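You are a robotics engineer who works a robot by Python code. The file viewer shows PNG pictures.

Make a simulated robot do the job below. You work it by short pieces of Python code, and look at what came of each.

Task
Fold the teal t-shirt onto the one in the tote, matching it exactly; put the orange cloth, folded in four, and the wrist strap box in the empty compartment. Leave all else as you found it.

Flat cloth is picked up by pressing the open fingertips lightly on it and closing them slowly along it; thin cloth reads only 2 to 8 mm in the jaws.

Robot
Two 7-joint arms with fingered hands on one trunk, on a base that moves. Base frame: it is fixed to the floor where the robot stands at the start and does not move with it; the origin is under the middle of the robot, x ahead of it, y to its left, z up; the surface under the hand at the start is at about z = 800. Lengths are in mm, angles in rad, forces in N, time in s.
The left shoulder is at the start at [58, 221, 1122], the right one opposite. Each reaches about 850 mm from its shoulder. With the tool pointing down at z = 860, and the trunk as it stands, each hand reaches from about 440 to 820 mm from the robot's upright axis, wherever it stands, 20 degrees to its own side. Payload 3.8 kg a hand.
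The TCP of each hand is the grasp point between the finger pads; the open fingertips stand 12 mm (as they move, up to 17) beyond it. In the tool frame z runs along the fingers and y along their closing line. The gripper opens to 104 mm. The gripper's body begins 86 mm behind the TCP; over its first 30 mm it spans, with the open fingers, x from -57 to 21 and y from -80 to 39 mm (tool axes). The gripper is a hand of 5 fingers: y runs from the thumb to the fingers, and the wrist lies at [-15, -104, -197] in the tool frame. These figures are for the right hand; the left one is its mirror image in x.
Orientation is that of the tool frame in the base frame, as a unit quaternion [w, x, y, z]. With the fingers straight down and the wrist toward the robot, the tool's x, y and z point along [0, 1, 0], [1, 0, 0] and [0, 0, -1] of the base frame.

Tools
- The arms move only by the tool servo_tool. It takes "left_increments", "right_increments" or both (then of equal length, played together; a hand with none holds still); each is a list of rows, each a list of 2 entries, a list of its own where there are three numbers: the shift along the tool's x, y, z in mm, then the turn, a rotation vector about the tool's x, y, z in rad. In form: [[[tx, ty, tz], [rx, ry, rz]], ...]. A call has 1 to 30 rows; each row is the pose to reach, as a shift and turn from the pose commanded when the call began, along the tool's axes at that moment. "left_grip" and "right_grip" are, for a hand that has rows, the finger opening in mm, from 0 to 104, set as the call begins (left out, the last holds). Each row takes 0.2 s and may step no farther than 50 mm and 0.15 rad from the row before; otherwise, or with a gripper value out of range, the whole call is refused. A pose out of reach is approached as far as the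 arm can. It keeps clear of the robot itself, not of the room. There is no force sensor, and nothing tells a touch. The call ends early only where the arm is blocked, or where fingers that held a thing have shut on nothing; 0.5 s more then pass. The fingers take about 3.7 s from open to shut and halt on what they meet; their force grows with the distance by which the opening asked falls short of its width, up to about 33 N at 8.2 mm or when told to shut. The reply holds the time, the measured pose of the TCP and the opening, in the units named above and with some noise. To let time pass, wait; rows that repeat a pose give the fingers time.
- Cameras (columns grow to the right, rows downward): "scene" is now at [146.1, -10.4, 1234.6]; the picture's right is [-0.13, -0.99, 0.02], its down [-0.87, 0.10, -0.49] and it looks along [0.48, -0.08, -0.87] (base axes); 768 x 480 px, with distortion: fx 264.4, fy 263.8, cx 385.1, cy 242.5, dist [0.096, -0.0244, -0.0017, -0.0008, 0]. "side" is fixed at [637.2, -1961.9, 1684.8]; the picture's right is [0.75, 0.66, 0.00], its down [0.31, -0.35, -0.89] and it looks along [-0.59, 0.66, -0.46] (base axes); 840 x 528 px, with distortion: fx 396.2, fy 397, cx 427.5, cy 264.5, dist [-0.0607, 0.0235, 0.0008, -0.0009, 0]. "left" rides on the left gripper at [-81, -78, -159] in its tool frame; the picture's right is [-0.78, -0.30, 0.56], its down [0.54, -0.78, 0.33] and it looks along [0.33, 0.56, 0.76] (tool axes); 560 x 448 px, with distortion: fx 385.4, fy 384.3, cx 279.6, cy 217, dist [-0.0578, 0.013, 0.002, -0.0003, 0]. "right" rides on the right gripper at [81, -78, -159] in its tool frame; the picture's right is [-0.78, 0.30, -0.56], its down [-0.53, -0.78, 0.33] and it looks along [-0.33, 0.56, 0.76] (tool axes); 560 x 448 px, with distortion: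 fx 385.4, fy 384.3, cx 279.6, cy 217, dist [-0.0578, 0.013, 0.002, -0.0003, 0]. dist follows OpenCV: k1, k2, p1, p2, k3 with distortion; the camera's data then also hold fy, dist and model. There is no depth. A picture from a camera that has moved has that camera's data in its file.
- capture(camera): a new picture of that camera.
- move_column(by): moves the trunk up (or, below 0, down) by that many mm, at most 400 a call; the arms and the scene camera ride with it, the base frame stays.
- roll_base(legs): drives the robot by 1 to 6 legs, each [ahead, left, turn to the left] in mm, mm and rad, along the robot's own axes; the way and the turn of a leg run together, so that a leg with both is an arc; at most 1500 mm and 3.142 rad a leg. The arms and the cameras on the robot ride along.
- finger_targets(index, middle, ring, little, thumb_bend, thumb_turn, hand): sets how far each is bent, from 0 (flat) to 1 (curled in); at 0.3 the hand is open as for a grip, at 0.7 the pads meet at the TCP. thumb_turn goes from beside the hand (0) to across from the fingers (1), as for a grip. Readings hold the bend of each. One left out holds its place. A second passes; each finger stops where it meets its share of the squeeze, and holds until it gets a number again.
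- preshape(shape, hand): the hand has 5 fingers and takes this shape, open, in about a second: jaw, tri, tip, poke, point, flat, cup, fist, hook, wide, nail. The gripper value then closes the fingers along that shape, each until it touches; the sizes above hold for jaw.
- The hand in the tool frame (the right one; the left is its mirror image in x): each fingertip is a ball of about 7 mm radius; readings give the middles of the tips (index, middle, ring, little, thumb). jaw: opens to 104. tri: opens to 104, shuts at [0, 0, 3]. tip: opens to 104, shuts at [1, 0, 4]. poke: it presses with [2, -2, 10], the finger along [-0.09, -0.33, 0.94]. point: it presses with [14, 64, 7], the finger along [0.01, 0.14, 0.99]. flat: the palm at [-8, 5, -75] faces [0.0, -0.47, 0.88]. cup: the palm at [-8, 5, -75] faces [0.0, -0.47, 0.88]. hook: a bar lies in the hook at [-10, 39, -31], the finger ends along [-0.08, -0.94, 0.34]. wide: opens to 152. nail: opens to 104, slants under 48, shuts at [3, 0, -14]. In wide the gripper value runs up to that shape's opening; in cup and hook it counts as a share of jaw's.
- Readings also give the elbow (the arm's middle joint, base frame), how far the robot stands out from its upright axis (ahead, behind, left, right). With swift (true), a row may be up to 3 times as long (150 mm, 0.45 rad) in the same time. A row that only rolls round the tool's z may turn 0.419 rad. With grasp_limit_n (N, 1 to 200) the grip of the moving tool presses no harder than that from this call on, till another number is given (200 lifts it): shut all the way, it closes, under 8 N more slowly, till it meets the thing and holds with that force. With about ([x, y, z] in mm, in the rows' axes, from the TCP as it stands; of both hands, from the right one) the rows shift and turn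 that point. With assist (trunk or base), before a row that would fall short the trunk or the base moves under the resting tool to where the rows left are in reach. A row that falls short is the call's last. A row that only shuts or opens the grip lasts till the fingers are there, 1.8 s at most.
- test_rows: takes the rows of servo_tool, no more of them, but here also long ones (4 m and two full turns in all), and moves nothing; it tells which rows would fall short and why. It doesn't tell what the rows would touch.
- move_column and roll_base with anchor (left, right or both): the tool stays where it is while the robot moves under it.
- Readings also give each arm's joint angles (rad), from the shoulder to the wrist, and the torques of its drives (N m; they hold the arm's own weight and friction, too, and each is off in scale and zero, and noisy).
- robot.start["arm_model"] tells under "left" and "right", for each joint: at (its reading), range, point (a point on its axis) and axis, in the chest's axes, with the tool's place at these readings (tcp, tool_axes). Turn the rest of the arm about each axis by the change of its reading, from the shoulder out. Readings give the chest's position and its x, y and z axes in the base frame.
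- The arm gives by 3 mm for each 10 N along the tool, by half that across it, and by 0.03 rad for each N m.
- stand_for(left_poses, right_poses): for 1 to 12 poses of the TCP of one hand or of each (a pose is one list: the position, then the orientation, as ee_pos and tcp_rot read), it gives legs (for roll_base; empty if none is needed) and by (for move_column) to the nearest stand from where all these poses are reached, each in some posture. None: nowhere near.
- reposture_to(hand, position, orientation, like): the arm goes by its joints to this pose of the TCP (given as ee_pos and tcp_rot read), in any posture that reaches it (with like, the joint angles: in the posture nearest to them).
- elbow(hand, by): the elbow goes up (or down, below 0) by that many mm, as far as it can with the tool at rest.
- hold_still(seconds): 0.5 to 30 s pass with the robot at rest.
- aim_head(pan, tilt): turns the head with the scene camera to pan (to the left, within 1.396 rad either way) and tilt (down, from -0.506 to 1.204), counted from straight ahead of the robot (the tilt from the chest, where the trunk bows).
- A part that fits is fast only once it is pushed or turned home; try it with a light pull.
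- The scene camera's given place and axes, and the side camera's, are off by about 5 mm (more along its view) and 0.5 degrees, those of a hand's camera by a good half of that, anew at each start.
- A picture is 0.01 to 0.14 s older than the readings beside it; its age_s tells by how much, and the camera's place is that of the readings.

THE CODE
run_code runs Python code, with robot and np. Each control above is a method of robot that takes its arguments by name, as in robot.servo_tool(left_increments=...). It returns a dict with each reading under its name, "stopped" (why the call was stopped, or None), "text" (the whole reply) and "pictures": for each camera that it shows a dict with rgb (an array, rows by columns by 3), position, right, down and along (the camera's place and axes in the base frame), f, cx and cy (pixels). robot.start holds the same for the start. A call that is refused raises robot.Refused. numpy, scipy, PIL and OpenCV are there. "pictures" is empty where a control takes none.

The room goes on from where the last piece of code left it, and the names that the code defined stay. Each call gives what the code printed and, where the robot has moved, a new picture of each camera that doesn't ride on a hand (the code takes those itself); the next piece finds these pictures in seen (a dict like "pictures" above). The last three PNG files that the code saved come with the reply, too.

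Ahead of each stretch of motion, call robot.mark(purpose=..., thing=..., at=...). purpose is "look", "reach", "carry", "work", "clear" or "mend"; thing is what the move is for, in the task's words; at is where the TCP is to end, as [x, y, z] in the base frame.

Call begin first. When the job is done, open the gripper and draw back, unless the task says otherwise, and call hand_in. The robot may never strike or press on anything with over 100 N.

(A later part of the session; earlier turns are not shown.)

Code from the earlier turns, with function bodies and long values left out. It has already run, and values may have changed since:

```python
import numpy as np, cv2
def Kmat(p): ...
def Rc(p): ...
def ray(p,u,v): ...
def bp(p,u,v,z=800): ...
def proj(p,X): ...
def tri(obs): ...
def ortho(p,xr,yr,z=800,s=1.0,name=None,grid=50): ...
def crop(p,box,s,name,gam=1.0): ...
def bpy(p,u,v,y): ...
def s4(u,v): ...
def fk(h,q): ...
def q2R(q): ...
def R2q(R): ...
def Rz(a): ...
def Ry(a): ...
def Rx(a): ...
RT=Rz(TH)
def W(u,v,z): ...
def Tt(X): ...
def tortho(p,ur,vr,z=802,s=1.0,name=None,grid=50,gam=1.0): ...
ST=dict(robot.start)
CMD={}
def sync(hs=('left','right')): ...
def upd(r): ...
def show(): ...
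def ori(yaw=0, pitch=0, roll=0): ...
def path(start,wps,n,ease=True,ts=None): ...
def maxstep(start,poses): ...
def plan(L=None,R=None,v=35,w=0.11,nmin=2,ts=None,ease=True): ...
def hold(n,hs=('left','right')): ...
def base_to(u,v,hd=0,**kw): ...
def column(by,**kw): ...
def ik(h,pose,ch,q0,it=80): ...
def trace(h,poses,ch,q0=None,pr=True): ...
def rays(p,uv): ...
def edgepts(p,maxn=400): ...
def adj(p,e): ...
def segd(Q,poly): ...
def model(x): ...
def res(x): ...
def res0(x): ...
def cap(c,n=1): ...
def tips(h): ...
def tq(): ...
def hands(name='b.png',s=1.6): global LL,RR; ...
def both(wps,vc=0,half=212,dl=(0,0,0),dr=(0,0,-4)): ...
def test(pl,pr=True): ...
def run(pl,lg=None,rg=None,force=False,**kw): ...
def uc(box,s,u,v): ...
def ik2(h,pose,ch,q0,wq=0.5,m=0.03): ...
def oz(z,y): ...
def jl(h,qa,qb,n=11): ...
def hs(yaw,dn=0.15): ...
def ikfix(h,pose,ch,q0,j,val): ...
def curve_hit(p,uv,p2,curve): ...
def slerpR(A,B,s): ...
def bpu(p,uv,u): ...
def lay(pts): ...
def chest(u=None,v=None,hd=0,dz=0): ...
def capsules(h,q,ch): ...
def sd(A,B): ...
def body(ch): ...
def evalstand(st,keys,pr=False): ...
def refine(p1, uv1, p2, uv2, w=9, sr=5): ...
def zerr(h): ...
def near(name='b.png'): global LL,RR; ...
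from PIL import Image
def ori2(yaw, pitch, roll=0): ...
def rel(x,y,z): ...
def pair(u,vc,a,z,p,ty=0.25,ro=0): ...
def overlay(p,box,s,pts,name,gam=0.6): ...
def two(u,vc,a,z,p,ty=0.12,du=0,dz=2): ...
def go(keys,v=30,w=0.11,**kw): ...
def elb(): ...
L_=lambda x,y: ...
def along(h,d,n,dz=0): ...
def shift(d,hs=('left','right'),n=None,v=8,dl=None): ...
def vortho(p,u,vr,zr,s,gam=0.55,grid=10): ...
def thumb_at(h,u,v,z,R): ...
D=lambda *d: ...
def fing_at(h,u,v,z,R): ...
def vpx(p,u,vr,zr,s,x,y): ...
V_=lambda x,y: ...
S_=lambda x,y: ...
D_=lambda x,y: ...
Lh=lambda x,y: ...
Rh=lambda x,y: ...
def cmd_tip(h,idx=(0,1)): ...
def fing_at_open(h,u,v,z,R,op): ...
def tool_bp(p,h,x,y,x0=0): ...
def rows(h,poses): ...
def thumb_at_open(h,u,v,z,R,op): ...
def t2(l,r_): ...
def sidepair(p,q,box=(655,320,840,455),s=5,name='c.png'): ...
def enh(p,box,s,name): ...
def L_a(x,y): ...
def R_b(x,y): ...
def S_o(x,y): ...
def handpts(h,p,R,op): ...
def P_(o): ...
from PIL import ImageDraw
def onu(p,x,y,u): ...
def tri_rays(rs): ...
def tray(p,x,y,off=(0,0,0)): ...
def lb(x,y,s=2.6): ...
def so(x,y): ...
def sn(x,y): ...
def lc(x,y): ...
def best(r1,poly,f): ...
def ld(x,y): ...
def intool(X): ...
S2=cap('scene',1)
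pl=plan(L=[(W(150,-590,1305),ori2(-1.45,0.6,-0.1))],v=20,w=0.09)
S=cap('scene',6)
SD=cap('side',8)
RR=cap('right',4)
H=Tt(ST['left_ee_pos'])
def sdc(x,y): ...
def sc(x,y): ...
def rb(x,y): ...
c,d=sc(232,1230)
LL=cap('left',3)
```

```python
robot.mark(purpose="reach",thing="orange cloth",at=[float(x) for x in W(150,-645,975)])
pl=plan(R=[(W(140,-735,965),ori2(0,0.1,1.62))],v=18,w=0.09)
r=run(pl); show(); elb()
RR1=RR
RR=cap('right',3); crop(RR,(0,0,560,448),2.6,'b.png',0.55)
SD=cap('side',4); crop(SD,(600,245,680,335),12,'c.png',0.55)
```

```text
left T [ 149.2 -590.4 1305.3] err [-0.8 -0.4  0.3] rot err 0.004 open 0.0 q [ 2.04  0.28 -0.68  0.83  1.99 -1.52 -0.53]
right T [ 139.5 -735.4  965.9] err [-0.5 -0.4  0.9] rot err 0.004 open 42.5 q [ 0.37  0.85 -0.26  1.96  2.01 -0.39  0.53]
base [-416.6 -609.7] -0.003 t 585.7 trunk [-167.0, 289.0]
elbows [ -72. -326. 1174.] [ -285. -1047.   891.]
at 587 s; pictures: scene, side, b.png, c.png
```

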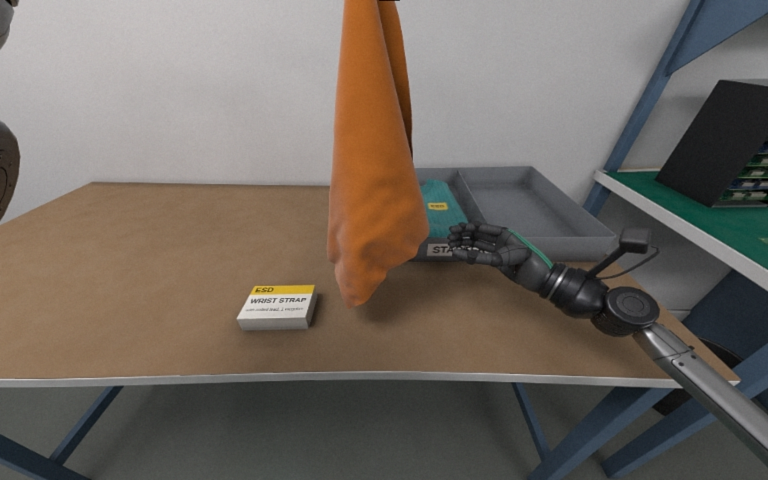

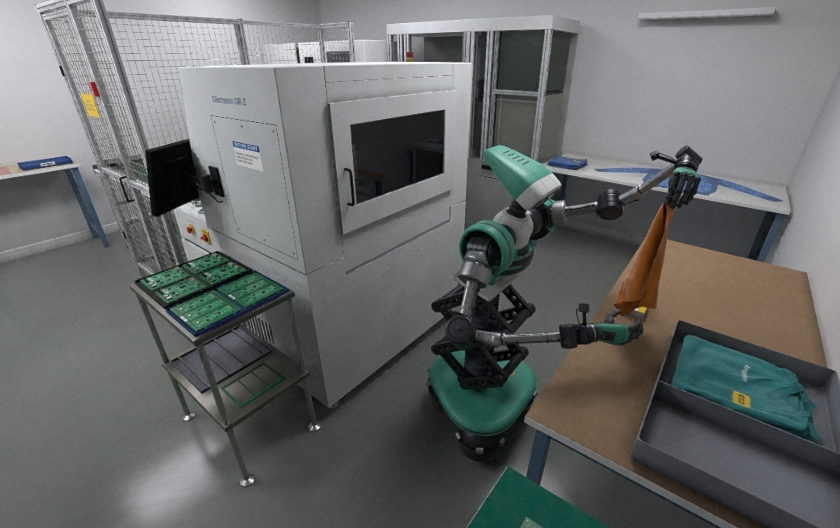

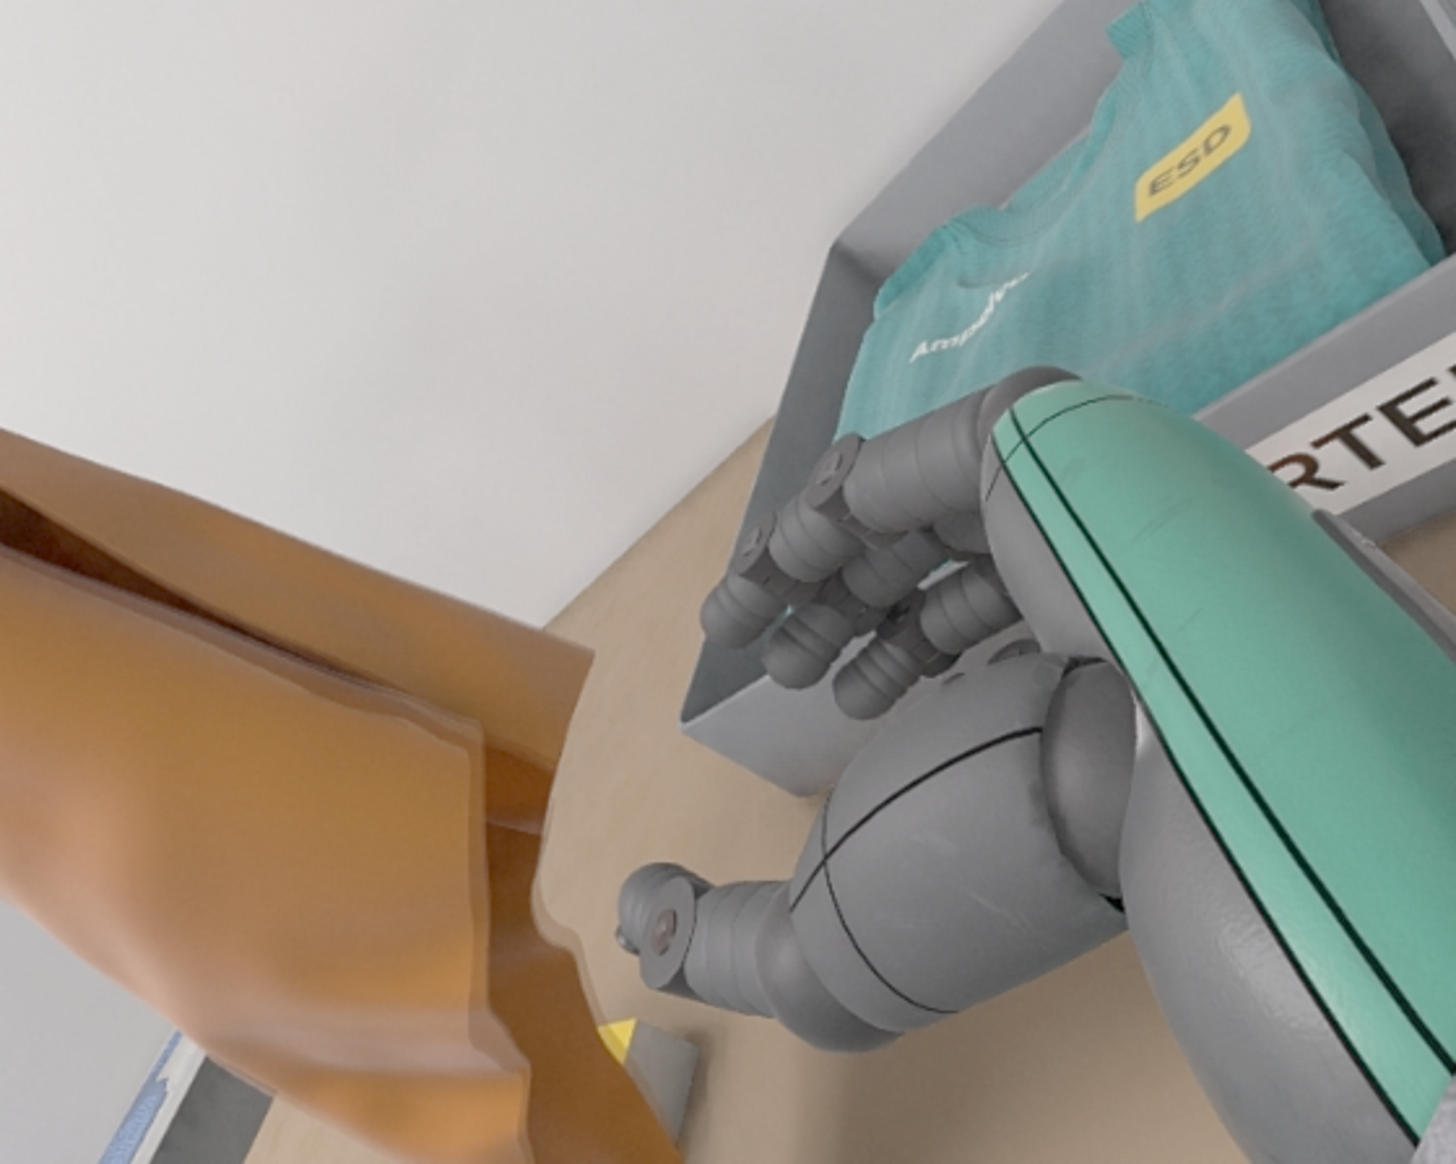

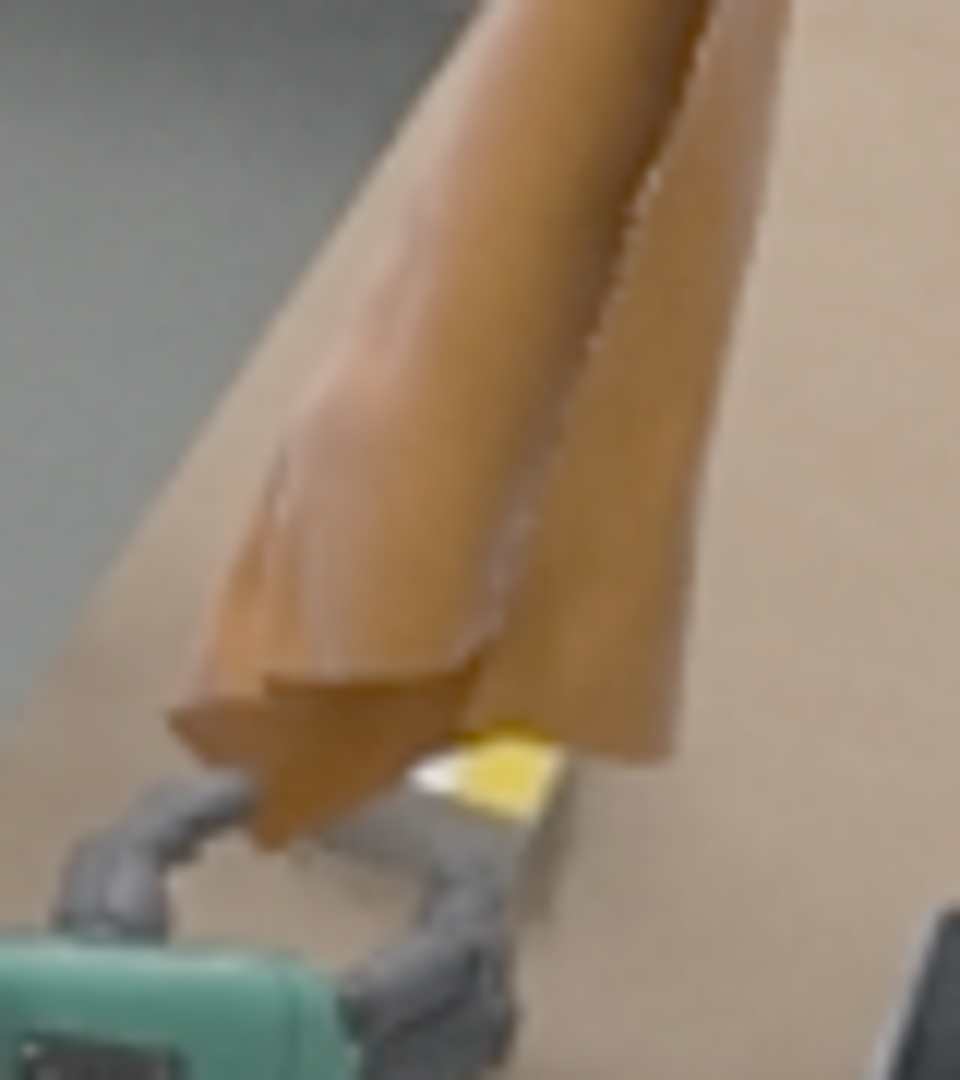

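```python
RR=cap('right',3); crop(RR,(60,200,280,448),5,'b.png',0.5)
enh(RR,(60,200,280,448),5,'a.png')
SD=cap('side',6)
def sde(x,y): return tray(SD,600+(x+.5)/12-.5,245+(y+.5)/12-.5)
def rb(x,y,s=2.6): return tray(RR,(x+.5)/s-.5,(y+.5)/s-.5)
for nm,rs in [('N1?',[sde(480,655),rb(478,728)]),('wrinkle',[sde(270,682),rb(480,1015)]),('far',[sde(672,760),rb(592,652)])]:
    X,e=tri_rays(rs); print(nm,X,e,np.linalg.norm(X-H).round())
print(tri_rays([rb(592,652),tray(RR1,503/2.4,960/2.4)]))
```

```text
N1? [ 154.2 -664.6  996.8] [2.0, 2.0] 317.0
wrinkle [ 101.5 -646.5  961.9] [1.3, 1.3] 351.0
far [ 204.6 -641.   970.9] [2.0, 2.0] 343.0
(array([ 182. , -674.4,  980.1]), [2.3, 2.3])
at 587 s; pictures: b.png, a.png
```

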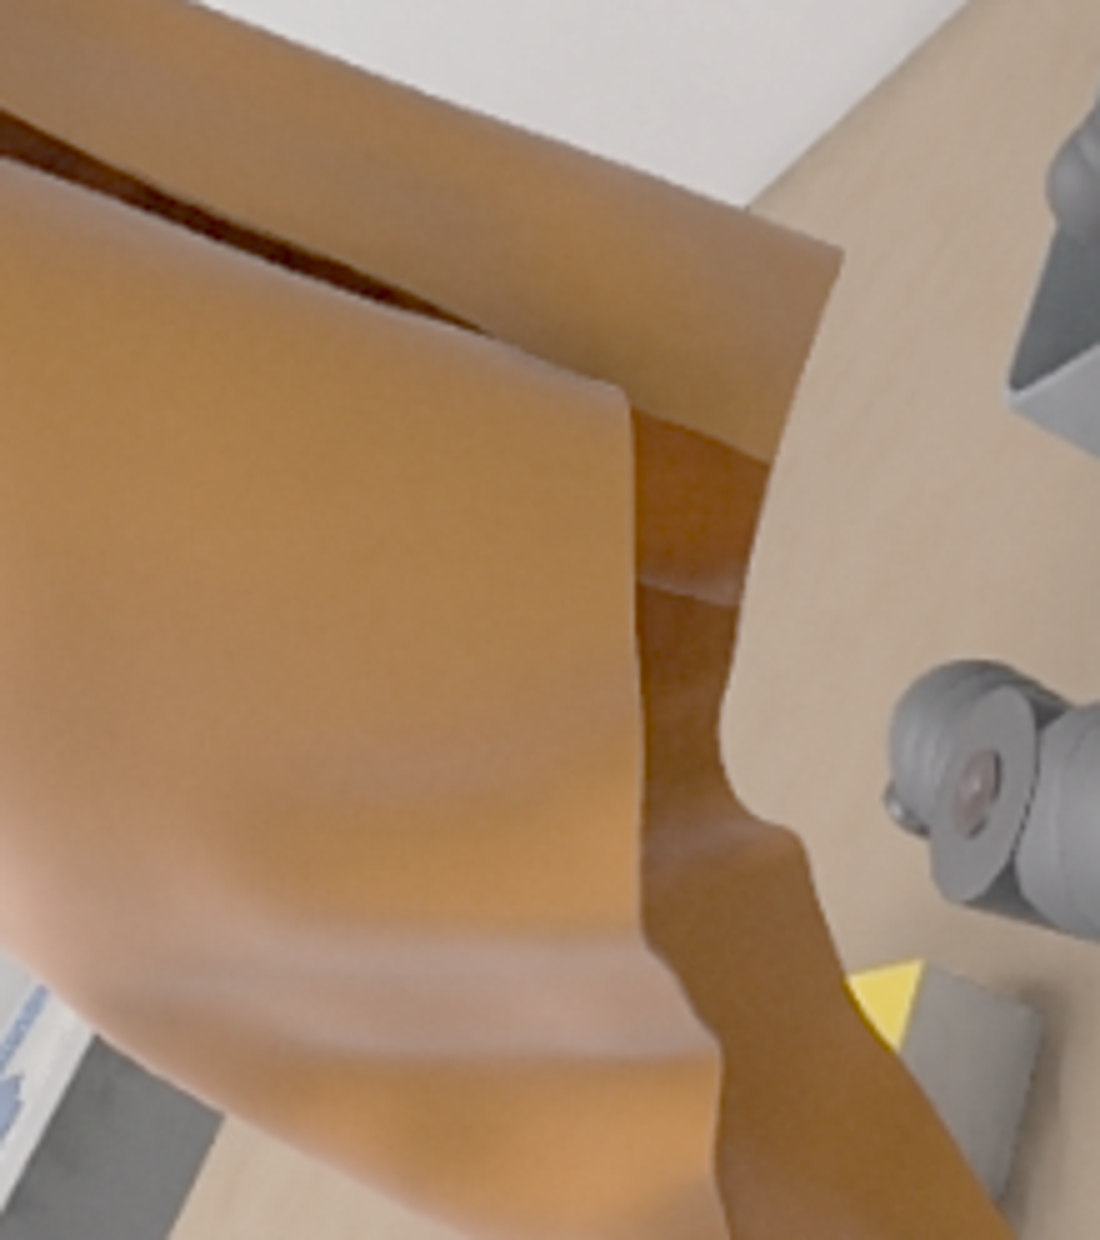

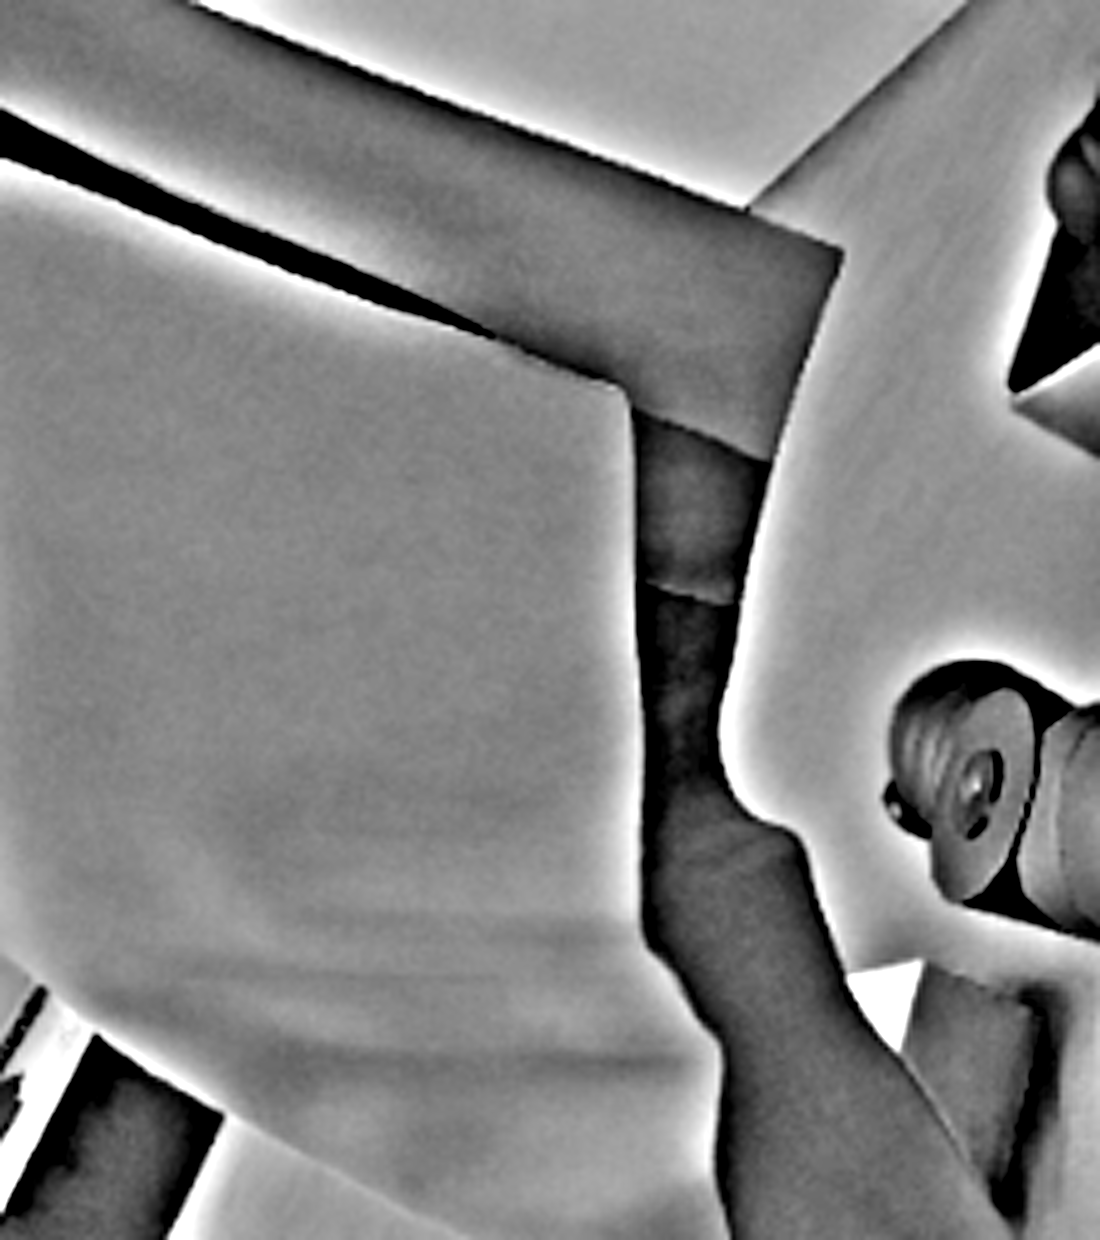

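```python
def rc(x,y): return tray(RR,60+(x+.5)/5-.5,200+(y+.5)/5-.5)
SD=cap('side',16)
box=(610,275,670,335); s=18
im=Image.fromarray((255*(SD['rgb']/255.)**0.55).astype(np.uint8)).crop(box).resize((60*s,60*s),Image.BICUBIC); dr=ImageDraw.Draw(im)
def pside(X): return (proj(SD,W(*X)[None])[0]+.5-box[:2])*s
for t in tips('right'):
    q=pside(t); dr.ellipse([q[0]-6,q[1]-6,q[0]+6,q[1]+6],outline='white',width=2)
for (x,y),col in(((770,462),'red'),((843,252),'blue'),((626,392),'green'),((737,603),'cyan'),((800,835),'magenta')):
    c,d=rc(x,y)
    for v in range(-680,-559,20):
        X=c+d*(v-c[1])/d[1]; q=pside(X); dr.ellipse([q[0]-3,q[1]-3,q[0]+3,q[1]+3],fill=col); dr.text((q[0]+4,q[1]+2),str(-v),fill=col)
    print(col,[(c+d*(v-c[1])/d[1]).round().tolist() for v in(-660,-640,-620,-600)])
im.save('a.png')
```

```text
red [[160.0, -660.0, 973.0], [170.0, -640.0, 967.0], [180.0, -620.0, 961.0], [190.0, -600.0, 955.0]]
blue [[194.0, -660.0, 974.0], [207.0, -640.0, 968.0], [220.0, -620.0, 962.0], [233.0, -600.0, 957.0]]
green [[159.0, -660.0, 994.0], [169.0, -640.0, 990.0], [179.0, -620.0, 986.0], [189.0, -600.0, 982.0]]
cyan [[141.0, -660.0, 970.0], [149.0, -640.0, 964.0], [157.0, -620.0, 957.0], [165.0, -600.0, 951.0]]
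magenta [[118.0, -660.0, 952.0], [124.0, -640.0, 944.0], [130.0, -620.0, 936.0], [137.0, -600.0, 928.0]]
at 587 s; pictures: a.png
```

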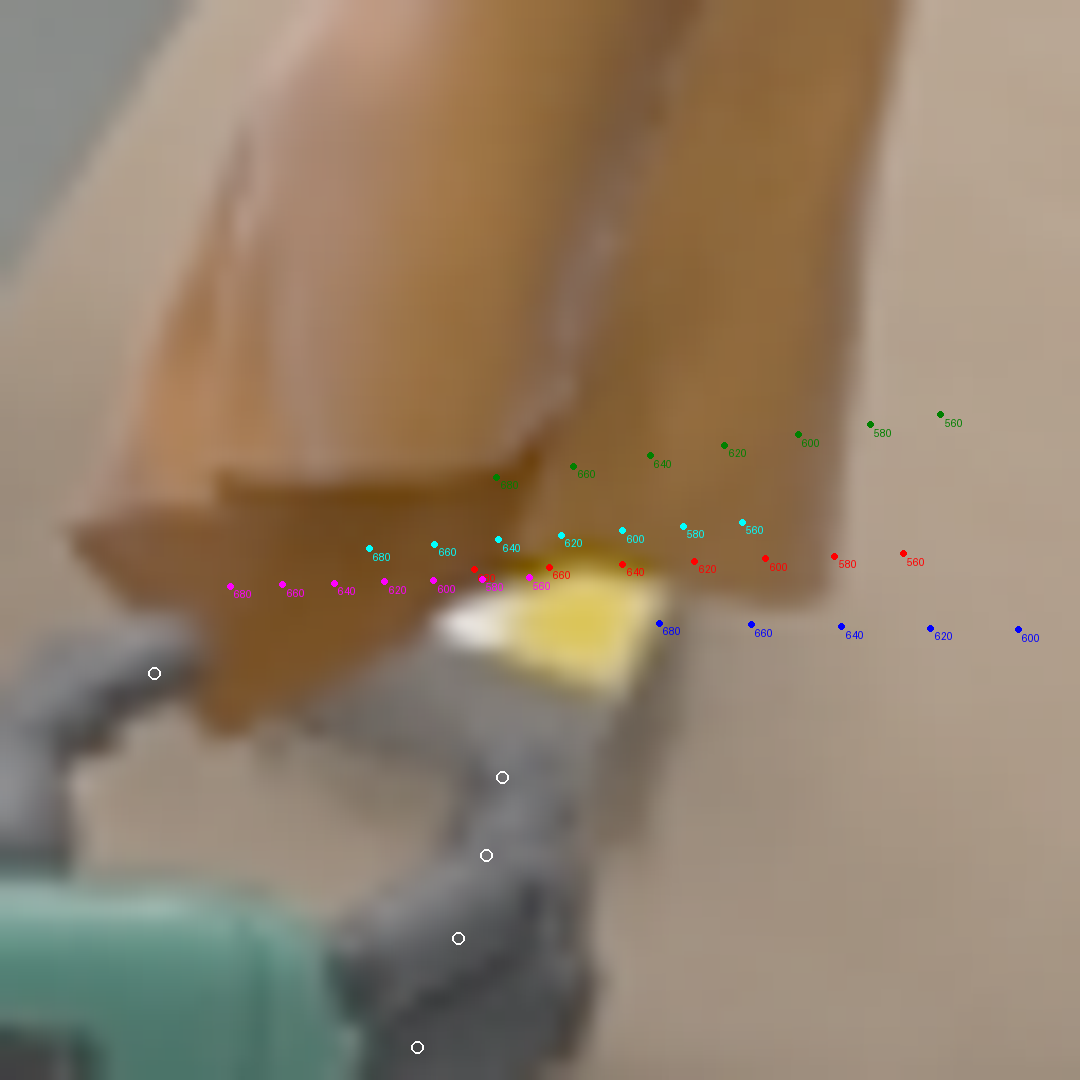

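```python
def Rzy(z,y):
    z=np.array(z,float); z/=np.linalg.norm(z); y=np.array(y,float); y-=z*(y@z); y/=np.linalg.norm(y)
    return RT@np.stack([np.cross(y,z),y,z],1)
a_,b_=0.8,0.6
Rn=Rzy((np.sin(a_)*np.cos(b_),np.cos(a_)*np.cos(b_),np.sin(b_)),(np.cos(a_),-np.sin(a_),0))
print((RT.T@Rn).round(2))
T1=thumb_at_open('right',164,-663,957,Rn,30); T2=thumb_at_open('right',170,-659,993,Rn,30)
for T in(T1,T2):
    X,rad=handpts('right',*T,30); print(Tt(T[0]).round(),X[-2:].round(),(X[:,2]-rad).min())
T0=(W(160,-712,955),slerpR(CMD['right'][1],Rn,0.55))
pl=plan(R=[T0,T1],v=14,w=0.1); print(len(pl['right'])); test(pl); test(plan(R=[T0,T1,T2],v=14,w=0.1))
```

```text
[[-0.41  0.7   0.59]
 [-0.39 -0.72  0.58]
 [ 0.83 -0.    0.56]]
[ 179. -681.  956.] [[  -4. -714.  832.]
 [  -3. -748.  933.]] 789.9737923340452
[ 185. -677.  992.] [[   2. -710.  868.]
 [   3. -744.  969.]] 825.9737923340452
12
test(12 rows): ["right hand would fall short: row 9, 10, 11, 12 (row 9: the arm would meet the robot's body; short by 3.0 mm and 0.035 rad; another posture of the arm reaches the last pose; with assist the robot looks for a place from which the rows are in reach)"]
test(23 rows): ["right hand would fall short: row 16, 18, 19, 20, 21, 22, 23 (row 16: the arm would meet the robot's body; short by 5.0 mm and 0.052 rad; another posture of the arm reaches the last pose; with assist the robot looks for a place from which the rows are in reach)"]
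at 587 s; pictures: scene, side
```

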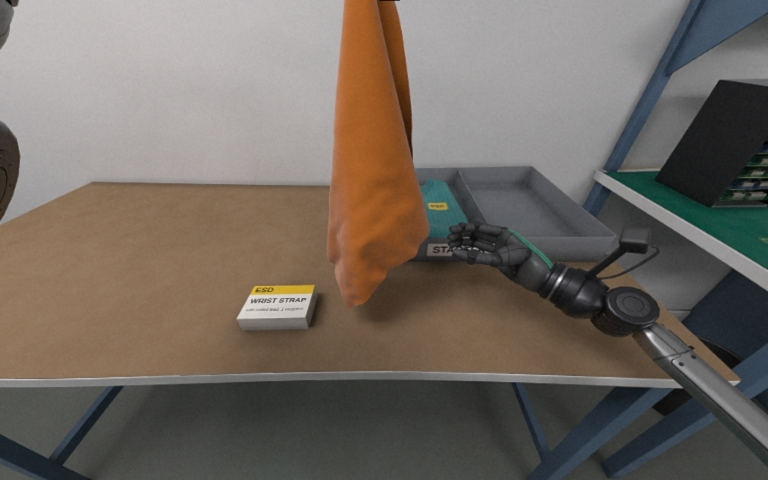

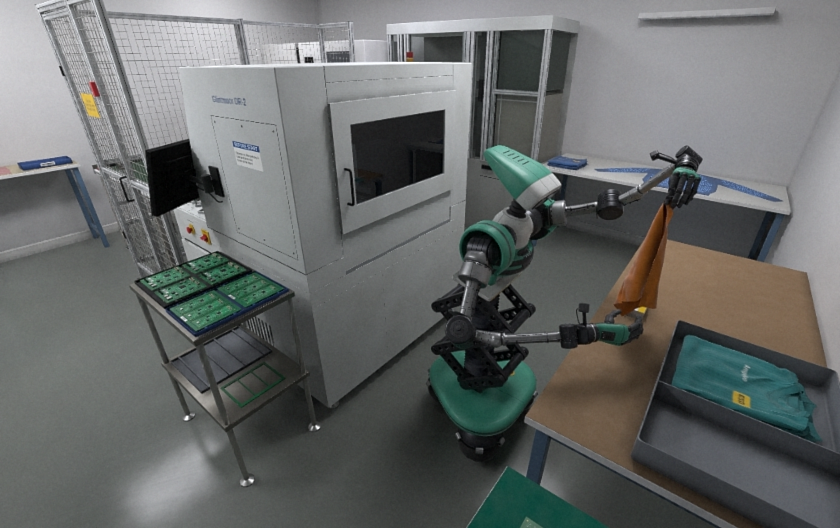

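```python
def Rab(a_,b_): return Rzy((np.sin(a_)*np.cos(b_),np.cos(a_)*np.cos(b_),np.sin(b_)),(np.cos(a_),-np.sin(a_),0))
def tt(pl):
    n=len(next(iter(pl.values()))); idx=np.unique(np.linspace(0,n-1,min(n,30)).round().astype(int))
    r=robot.test_rows(**{h+'_increments':rows(h,[pl[h][i] for i in idx]) for h in pl}); t=r['text'].split('\n')[0]
    return 'ok' if t.startswith('every row') else t[:130]
for (a_,b_) in((0.8,0.6),(0.6,0.55),(0.45,0.5)):
  for off in((0,0,0),(0,-80,0),(0,0,50),(40,-60,30)):
    Rn=Rab(a_,b_); o=D(*off)
    T1=thumb_at_open('right',164,-663,957,Rn,30); T2=thumb_at_open('right',170,-659,993,Rn,30)
    T0=(W(160,-712,955)+o*.7,slerpR(CMD['right'][1],Rn,0.55))
    print(a_,b_,off,tt(plan(R=[T0,(T1[0]+o,Rn),(T2[0]+o,Rn)],v=20,w=0.1)))
for p in[(150,-670,1305),(150,-590,1355),(190,-650,1335),(150,-650,1340)]:
    print(p,tt(plan(L=[(W(*p),CMD['left'][1])],v=20)))
```

```text
0.8 0.6 (0, 0, 0) right hand would fall short: row 11, 12, 13, 14, 15 (row 11: the arm would meet the robot's body; short by 4.0 mm and 0.035 rad; a
0.8 0.6 (0, -80, 0) right hand would fall short: row 13 (row 13: the arm would meet the robot's body; short by 12.0 mm and 0.017 rad; another posture 
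0.8 0.6 (0, 0, 50) ok
0.8 0.6 (40, -60, 30) right hand would fall short: row 13 (row 13: the arm would meet the robot's body; short by 5.0 mm and 0.017 rad; another posture o
0.6 0.55 (0, 0, 0) ok
0.6 0.55 (0, -80, 0) ok
0.6 0.55 (0, 0, 50) ok
0.6 0.55 (40, -60, 30) ok
0.45 0.5 (0, 0, 0) ok
0.45 0.5 (0, -80, 0) ok
0.45 0.5 (0, 0, 50) ok
0.45 0.5 (40, -60, 30) ok
(150, -670, 1305) ok
(150, -590, 1355) ok
(190, -650, 1335) left hand would fall short: row 4, 5 (row 4: the arm is stretched; short by 20.0 mm and 0.0 rad; the last pose is in reach with th
(150, -650, 1340) ok
at 587 s; pictures: scene, side
```

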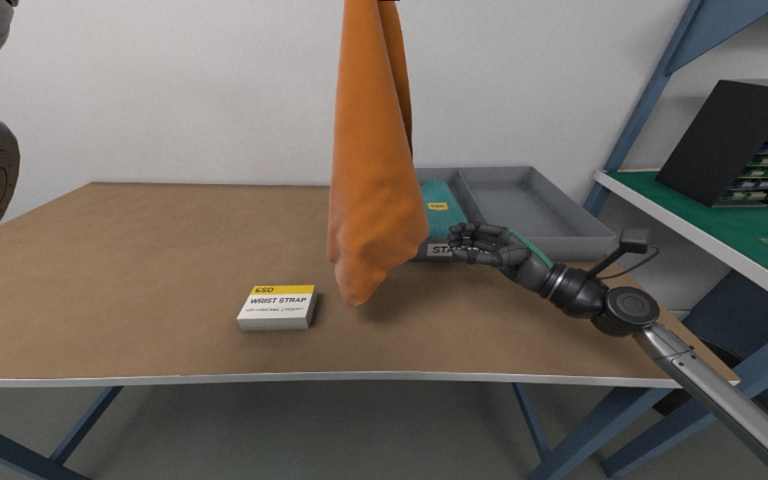

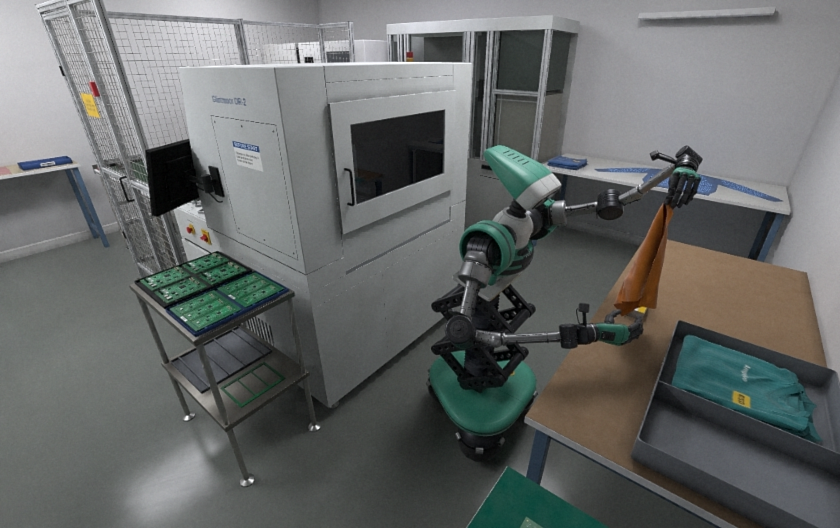

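```python
Rn=Rab(0.68,0.55); o=D(0,0,50)
T1=thumb_at_open('right',162,-665,1005,Rn,32)
T0=(W(158,-715,985),slerpR(CMD['right'][1],Rn,0.55))
robot.mark(purpose="reach",thing="orange cloth",at=[float(x) for x in W(185,-677,1042)])
pl=plan(L=[(CMD['left'][0]+o,CMD['left'][1])],R=[T0,T1],v=14,w=0.1); print(len(pl['right']))
r=run(pl,rg=32); show(); elb(); print(tips('right'))
RR2=RR
RR=cap('right',2); crop(RR,(0,60,400,448),3.2,'b.png',0.5)
SD=cap('side',6); crop(SD,(600,245,690,345),11,'c.png',0.55)
S=cap('scene',3); crop(S,(310,130,520,320),6,'a.png',0.6)
```

```text
11
left T [ 149.2 -589.8 1355. ] err [-0.8  0.2  0. ] rot err 0.001 open 0.0 q [ 2.29  0.12 -0.68  0.36  1.96 -1.63 -0.67]
right T [ 178.7 -681.6 1003.8] err [-0.6  0.1  0.1] rot err 0.003 open 31.8 q [ 0.33  0.24 -0.42  1.94  1.56  0.33  0.51]
base [-416.6 -609.7] -0.003 t 589.5 trunk [-167.0, 289.0]
elbows [-100. -374. 1243.] [-284. -890.  801.]
[[ 196.4 -695.3 1011.3]
 [ 203.2 -689.1  996.2]
 [ 206.3 -685.5  981.5]
 [ 207.1 -688.4  960.8]
 [ 162.1 -664.3 1005.2]]
at 590 s; pictures: scene, side, b.png, c.png, a.png
```

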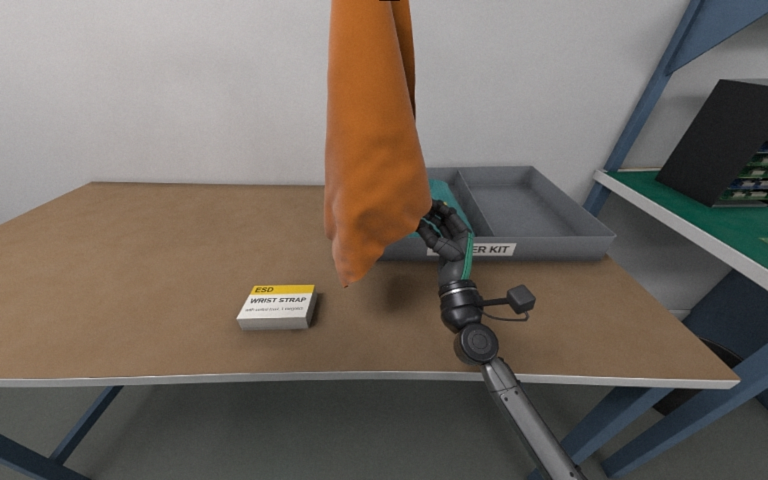

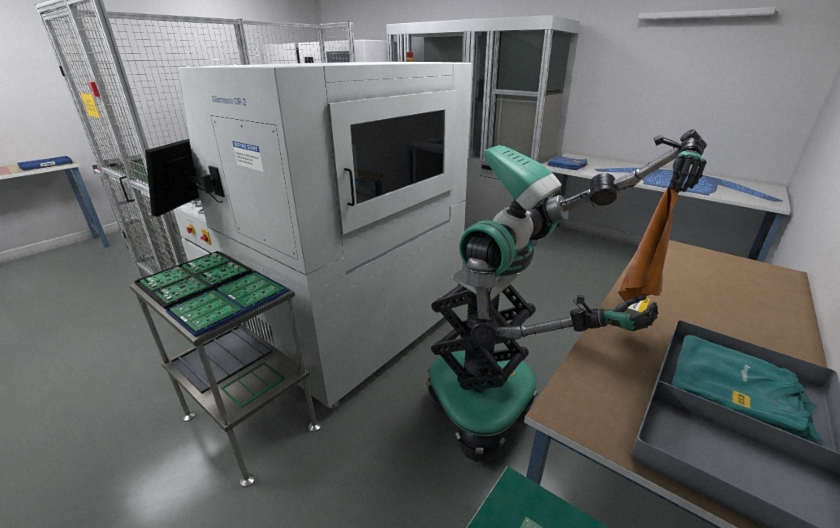

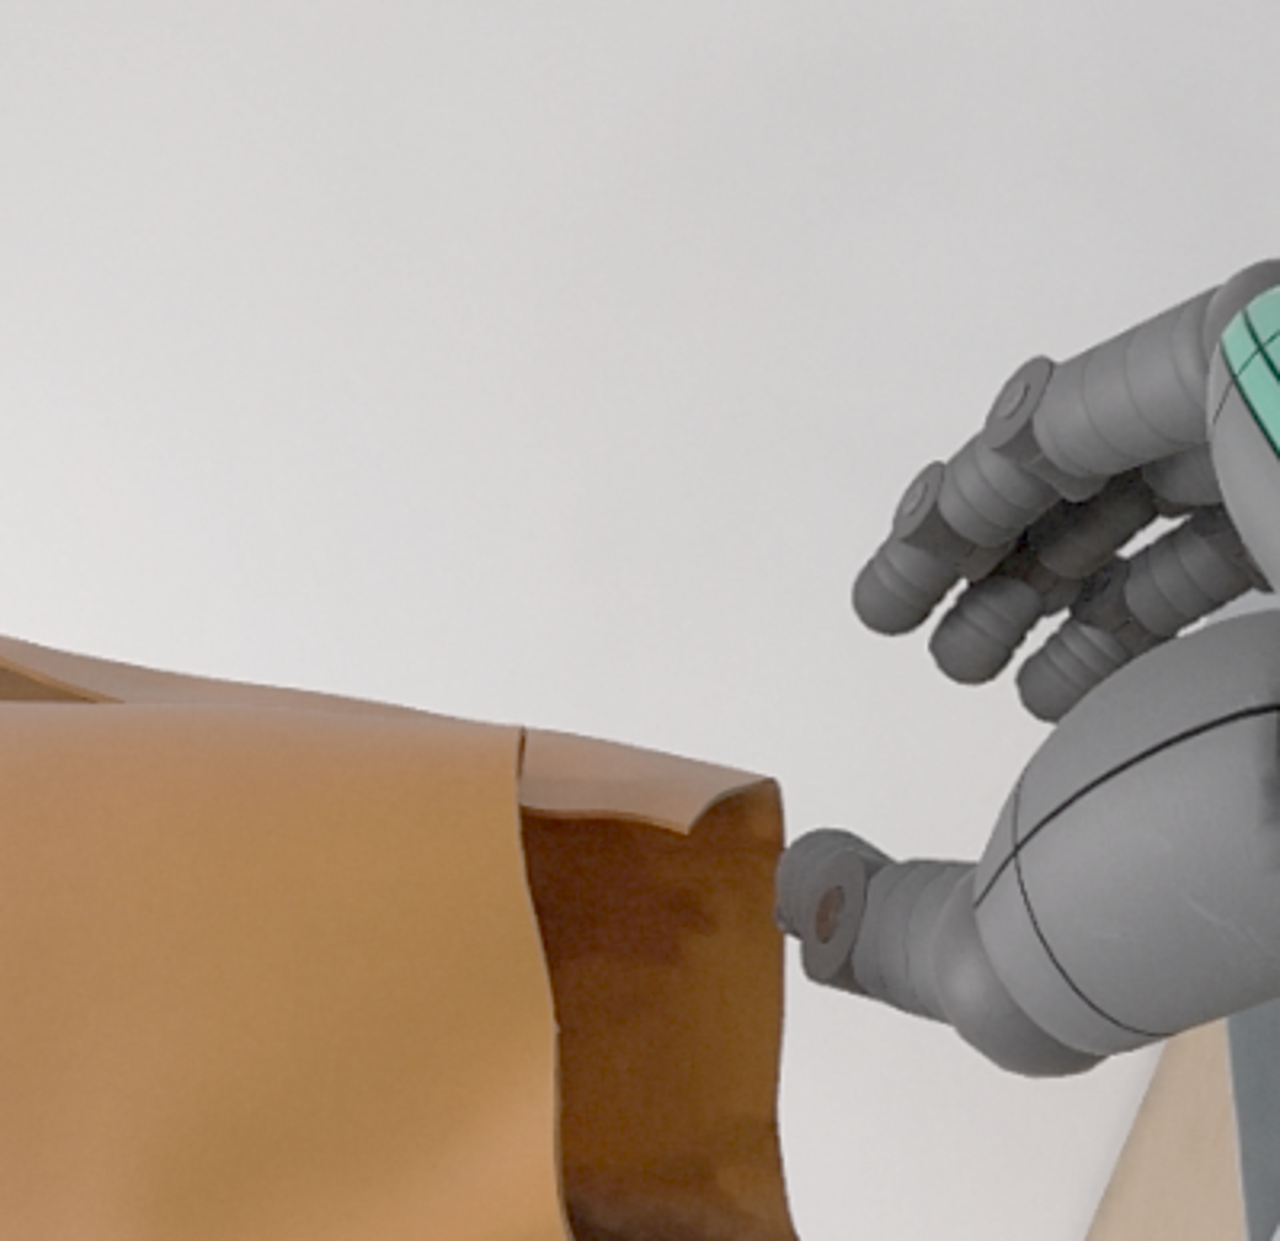

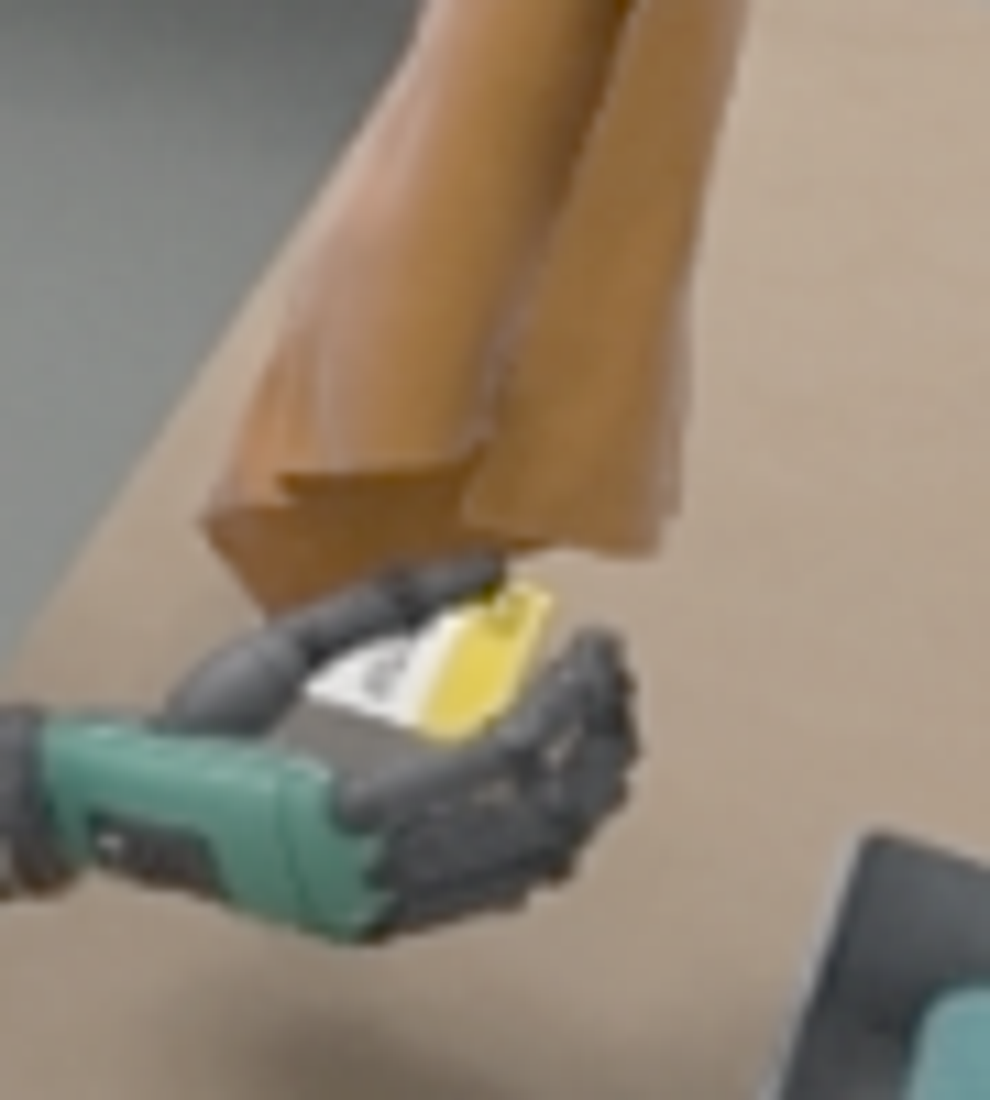

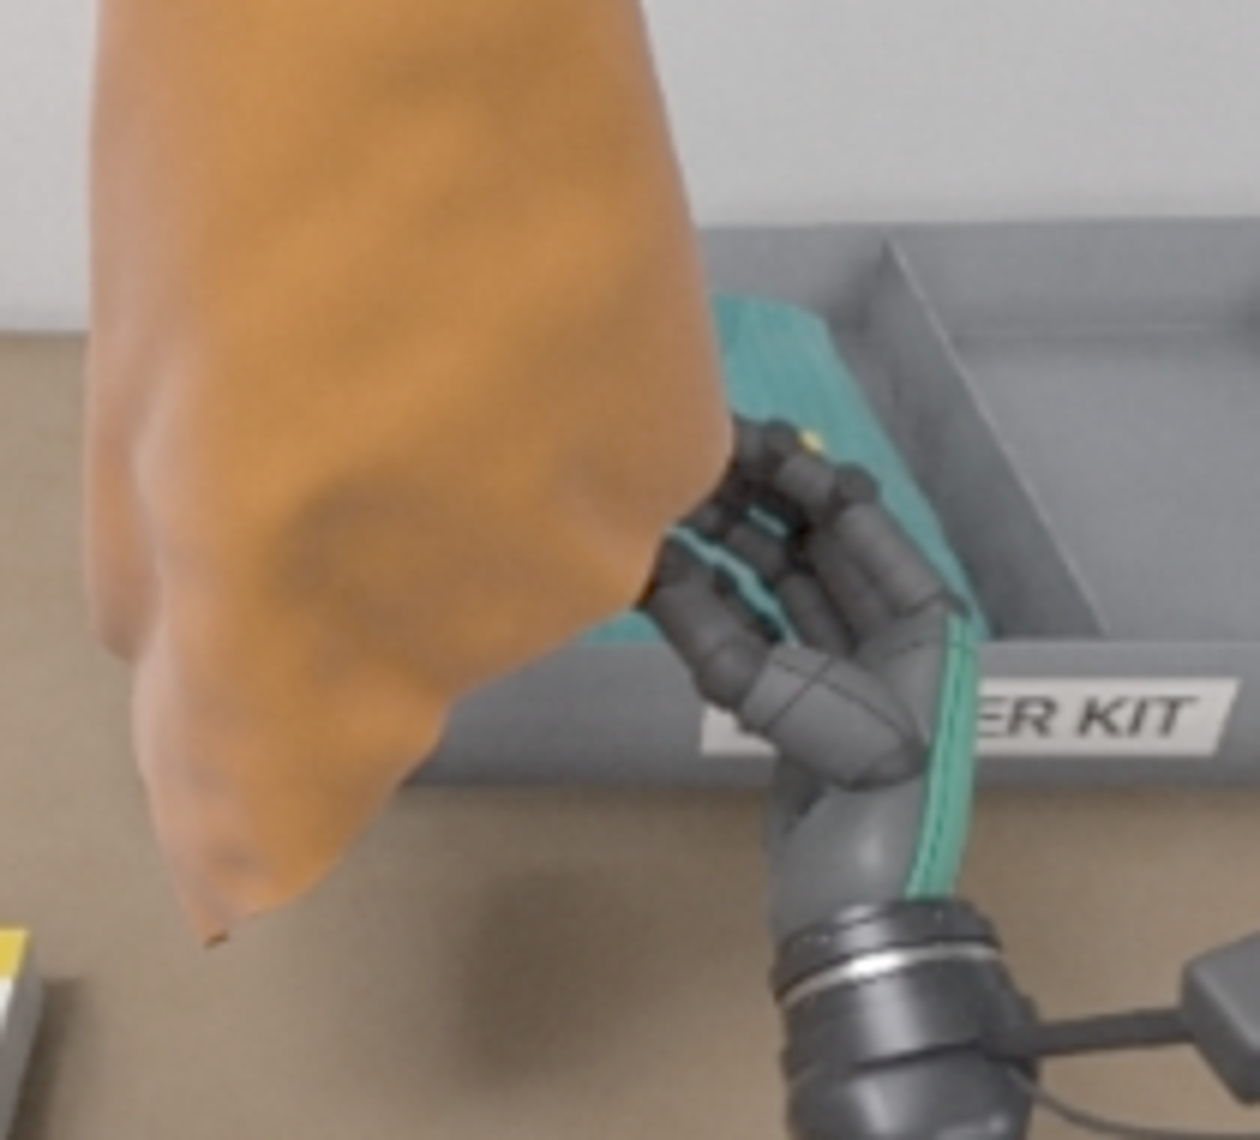

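```python
RR=cap('right',3)
def rd(x,y): return tray(RR,(x+.5)/3.2-.5,60+(y+.5)/3.2-.5)
def rc2(x,y): return tray(RR2,60+(x+.5)/5-.5,200+(y+.5)/5-.5,(0,0,50))
crop(RR,(140,250,290,400),7,'b.png',0.5)
print('N2',tri_rays([rd(688,833),rc2(770,462)]))
poly=[(770,462),(800,370),(843,252)]
for q in[(715,803),(750,783),(775,780)]: print(best(rd(*q),poly,rc2))
poly=[(770,462),(700,432),(632,408)]
for q in[(620,812),(540,812)]: print(best(rd(*q),poly,rc2))
print('fold',best(rd(522,735),[(626,392),(640,700)],rc2),best(rd(525,850),[(626,392),(640,700),(645,930)],rc2),best(rd(555,1020),[(626,392),(640,700),(645,930)],rc2))
print(Tt(RR['position']))
```

```text
N2 (array([ 155.4, -669.6, 1025.2]), [0.1, 0.1])
(0.0, array([ 169.2, -666.8, 1025.3]))
(0.0, array([ 187.3, -661. , 1024.1]))
(0.8, array([ 196.5, -656.8, 1022.3]))
(0.0, array([ 154. , -670.4, 1035. ]))
(1.3, array([ 152.7, -668.1, 1044.9]))
fold (0.0, array([ 143.5, -683.9, 1046.8])) (0.0, array([ 124.8, -681.5, 1036.4])) (0.0, array([ 116.7, -667.3, 1026.3]))
[   8.60339173 -770.58465294  990.89084152]
at 590 s; pictures: b.png
```

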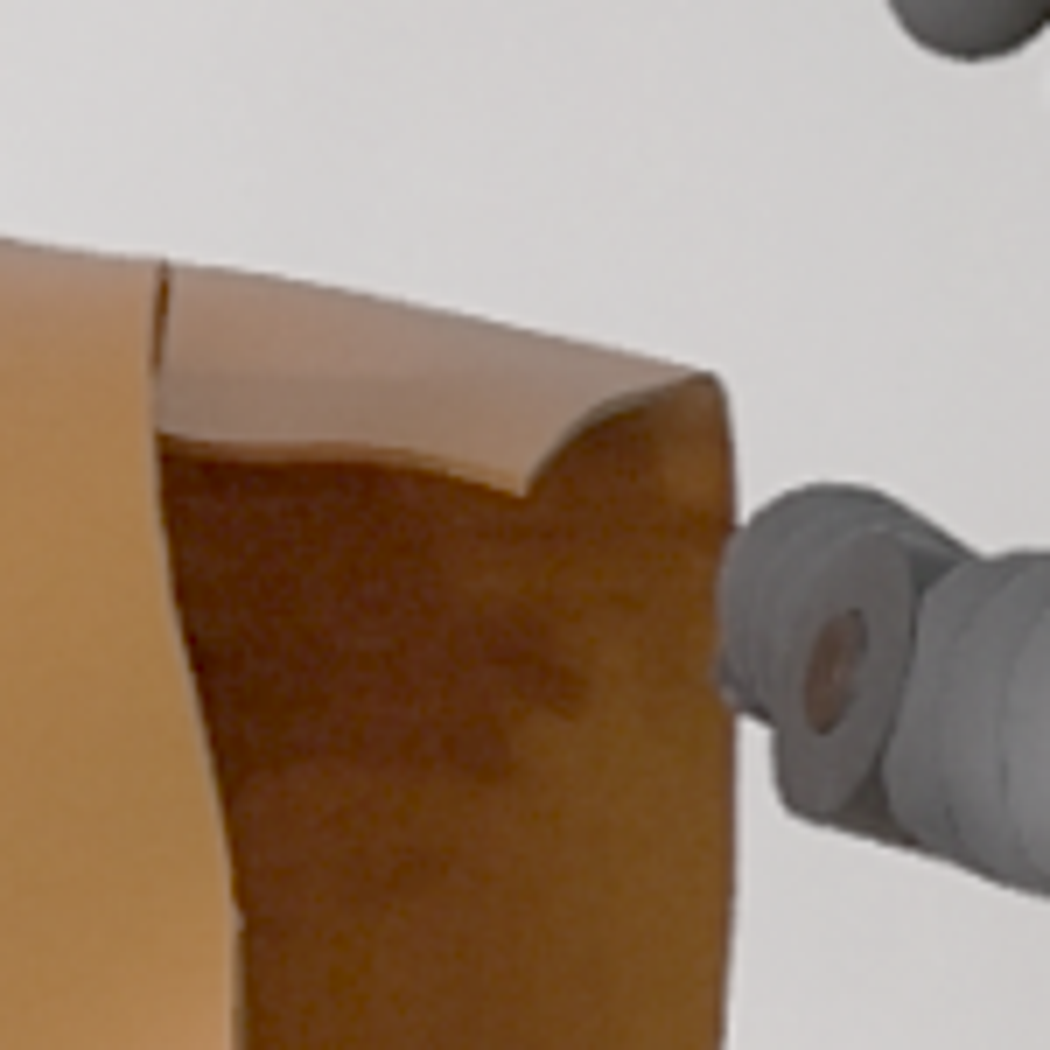

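```python
pl=plan(R=[thumb_at_open('right',164,-653,1016,Rn,32),thumb_at_open('right',169,-651,1041,Rn,32)],v=9)
r=run(pl)
RR=cap('right',1); crop(RR,(110,170,370,430),4,'a.png',0.5)
print(tips('right'))
```

```text
[[ 203.4 -681.3 1047. ]
 [ 210.2 -675.2 1031.9]
 [ 213.2 -671.6 1017.2]
 [ 214.  -674.4  996.5]
 [ 169.1 -650.3 1040.9]]
at 591 s; pictures: scene, side, a.png
```

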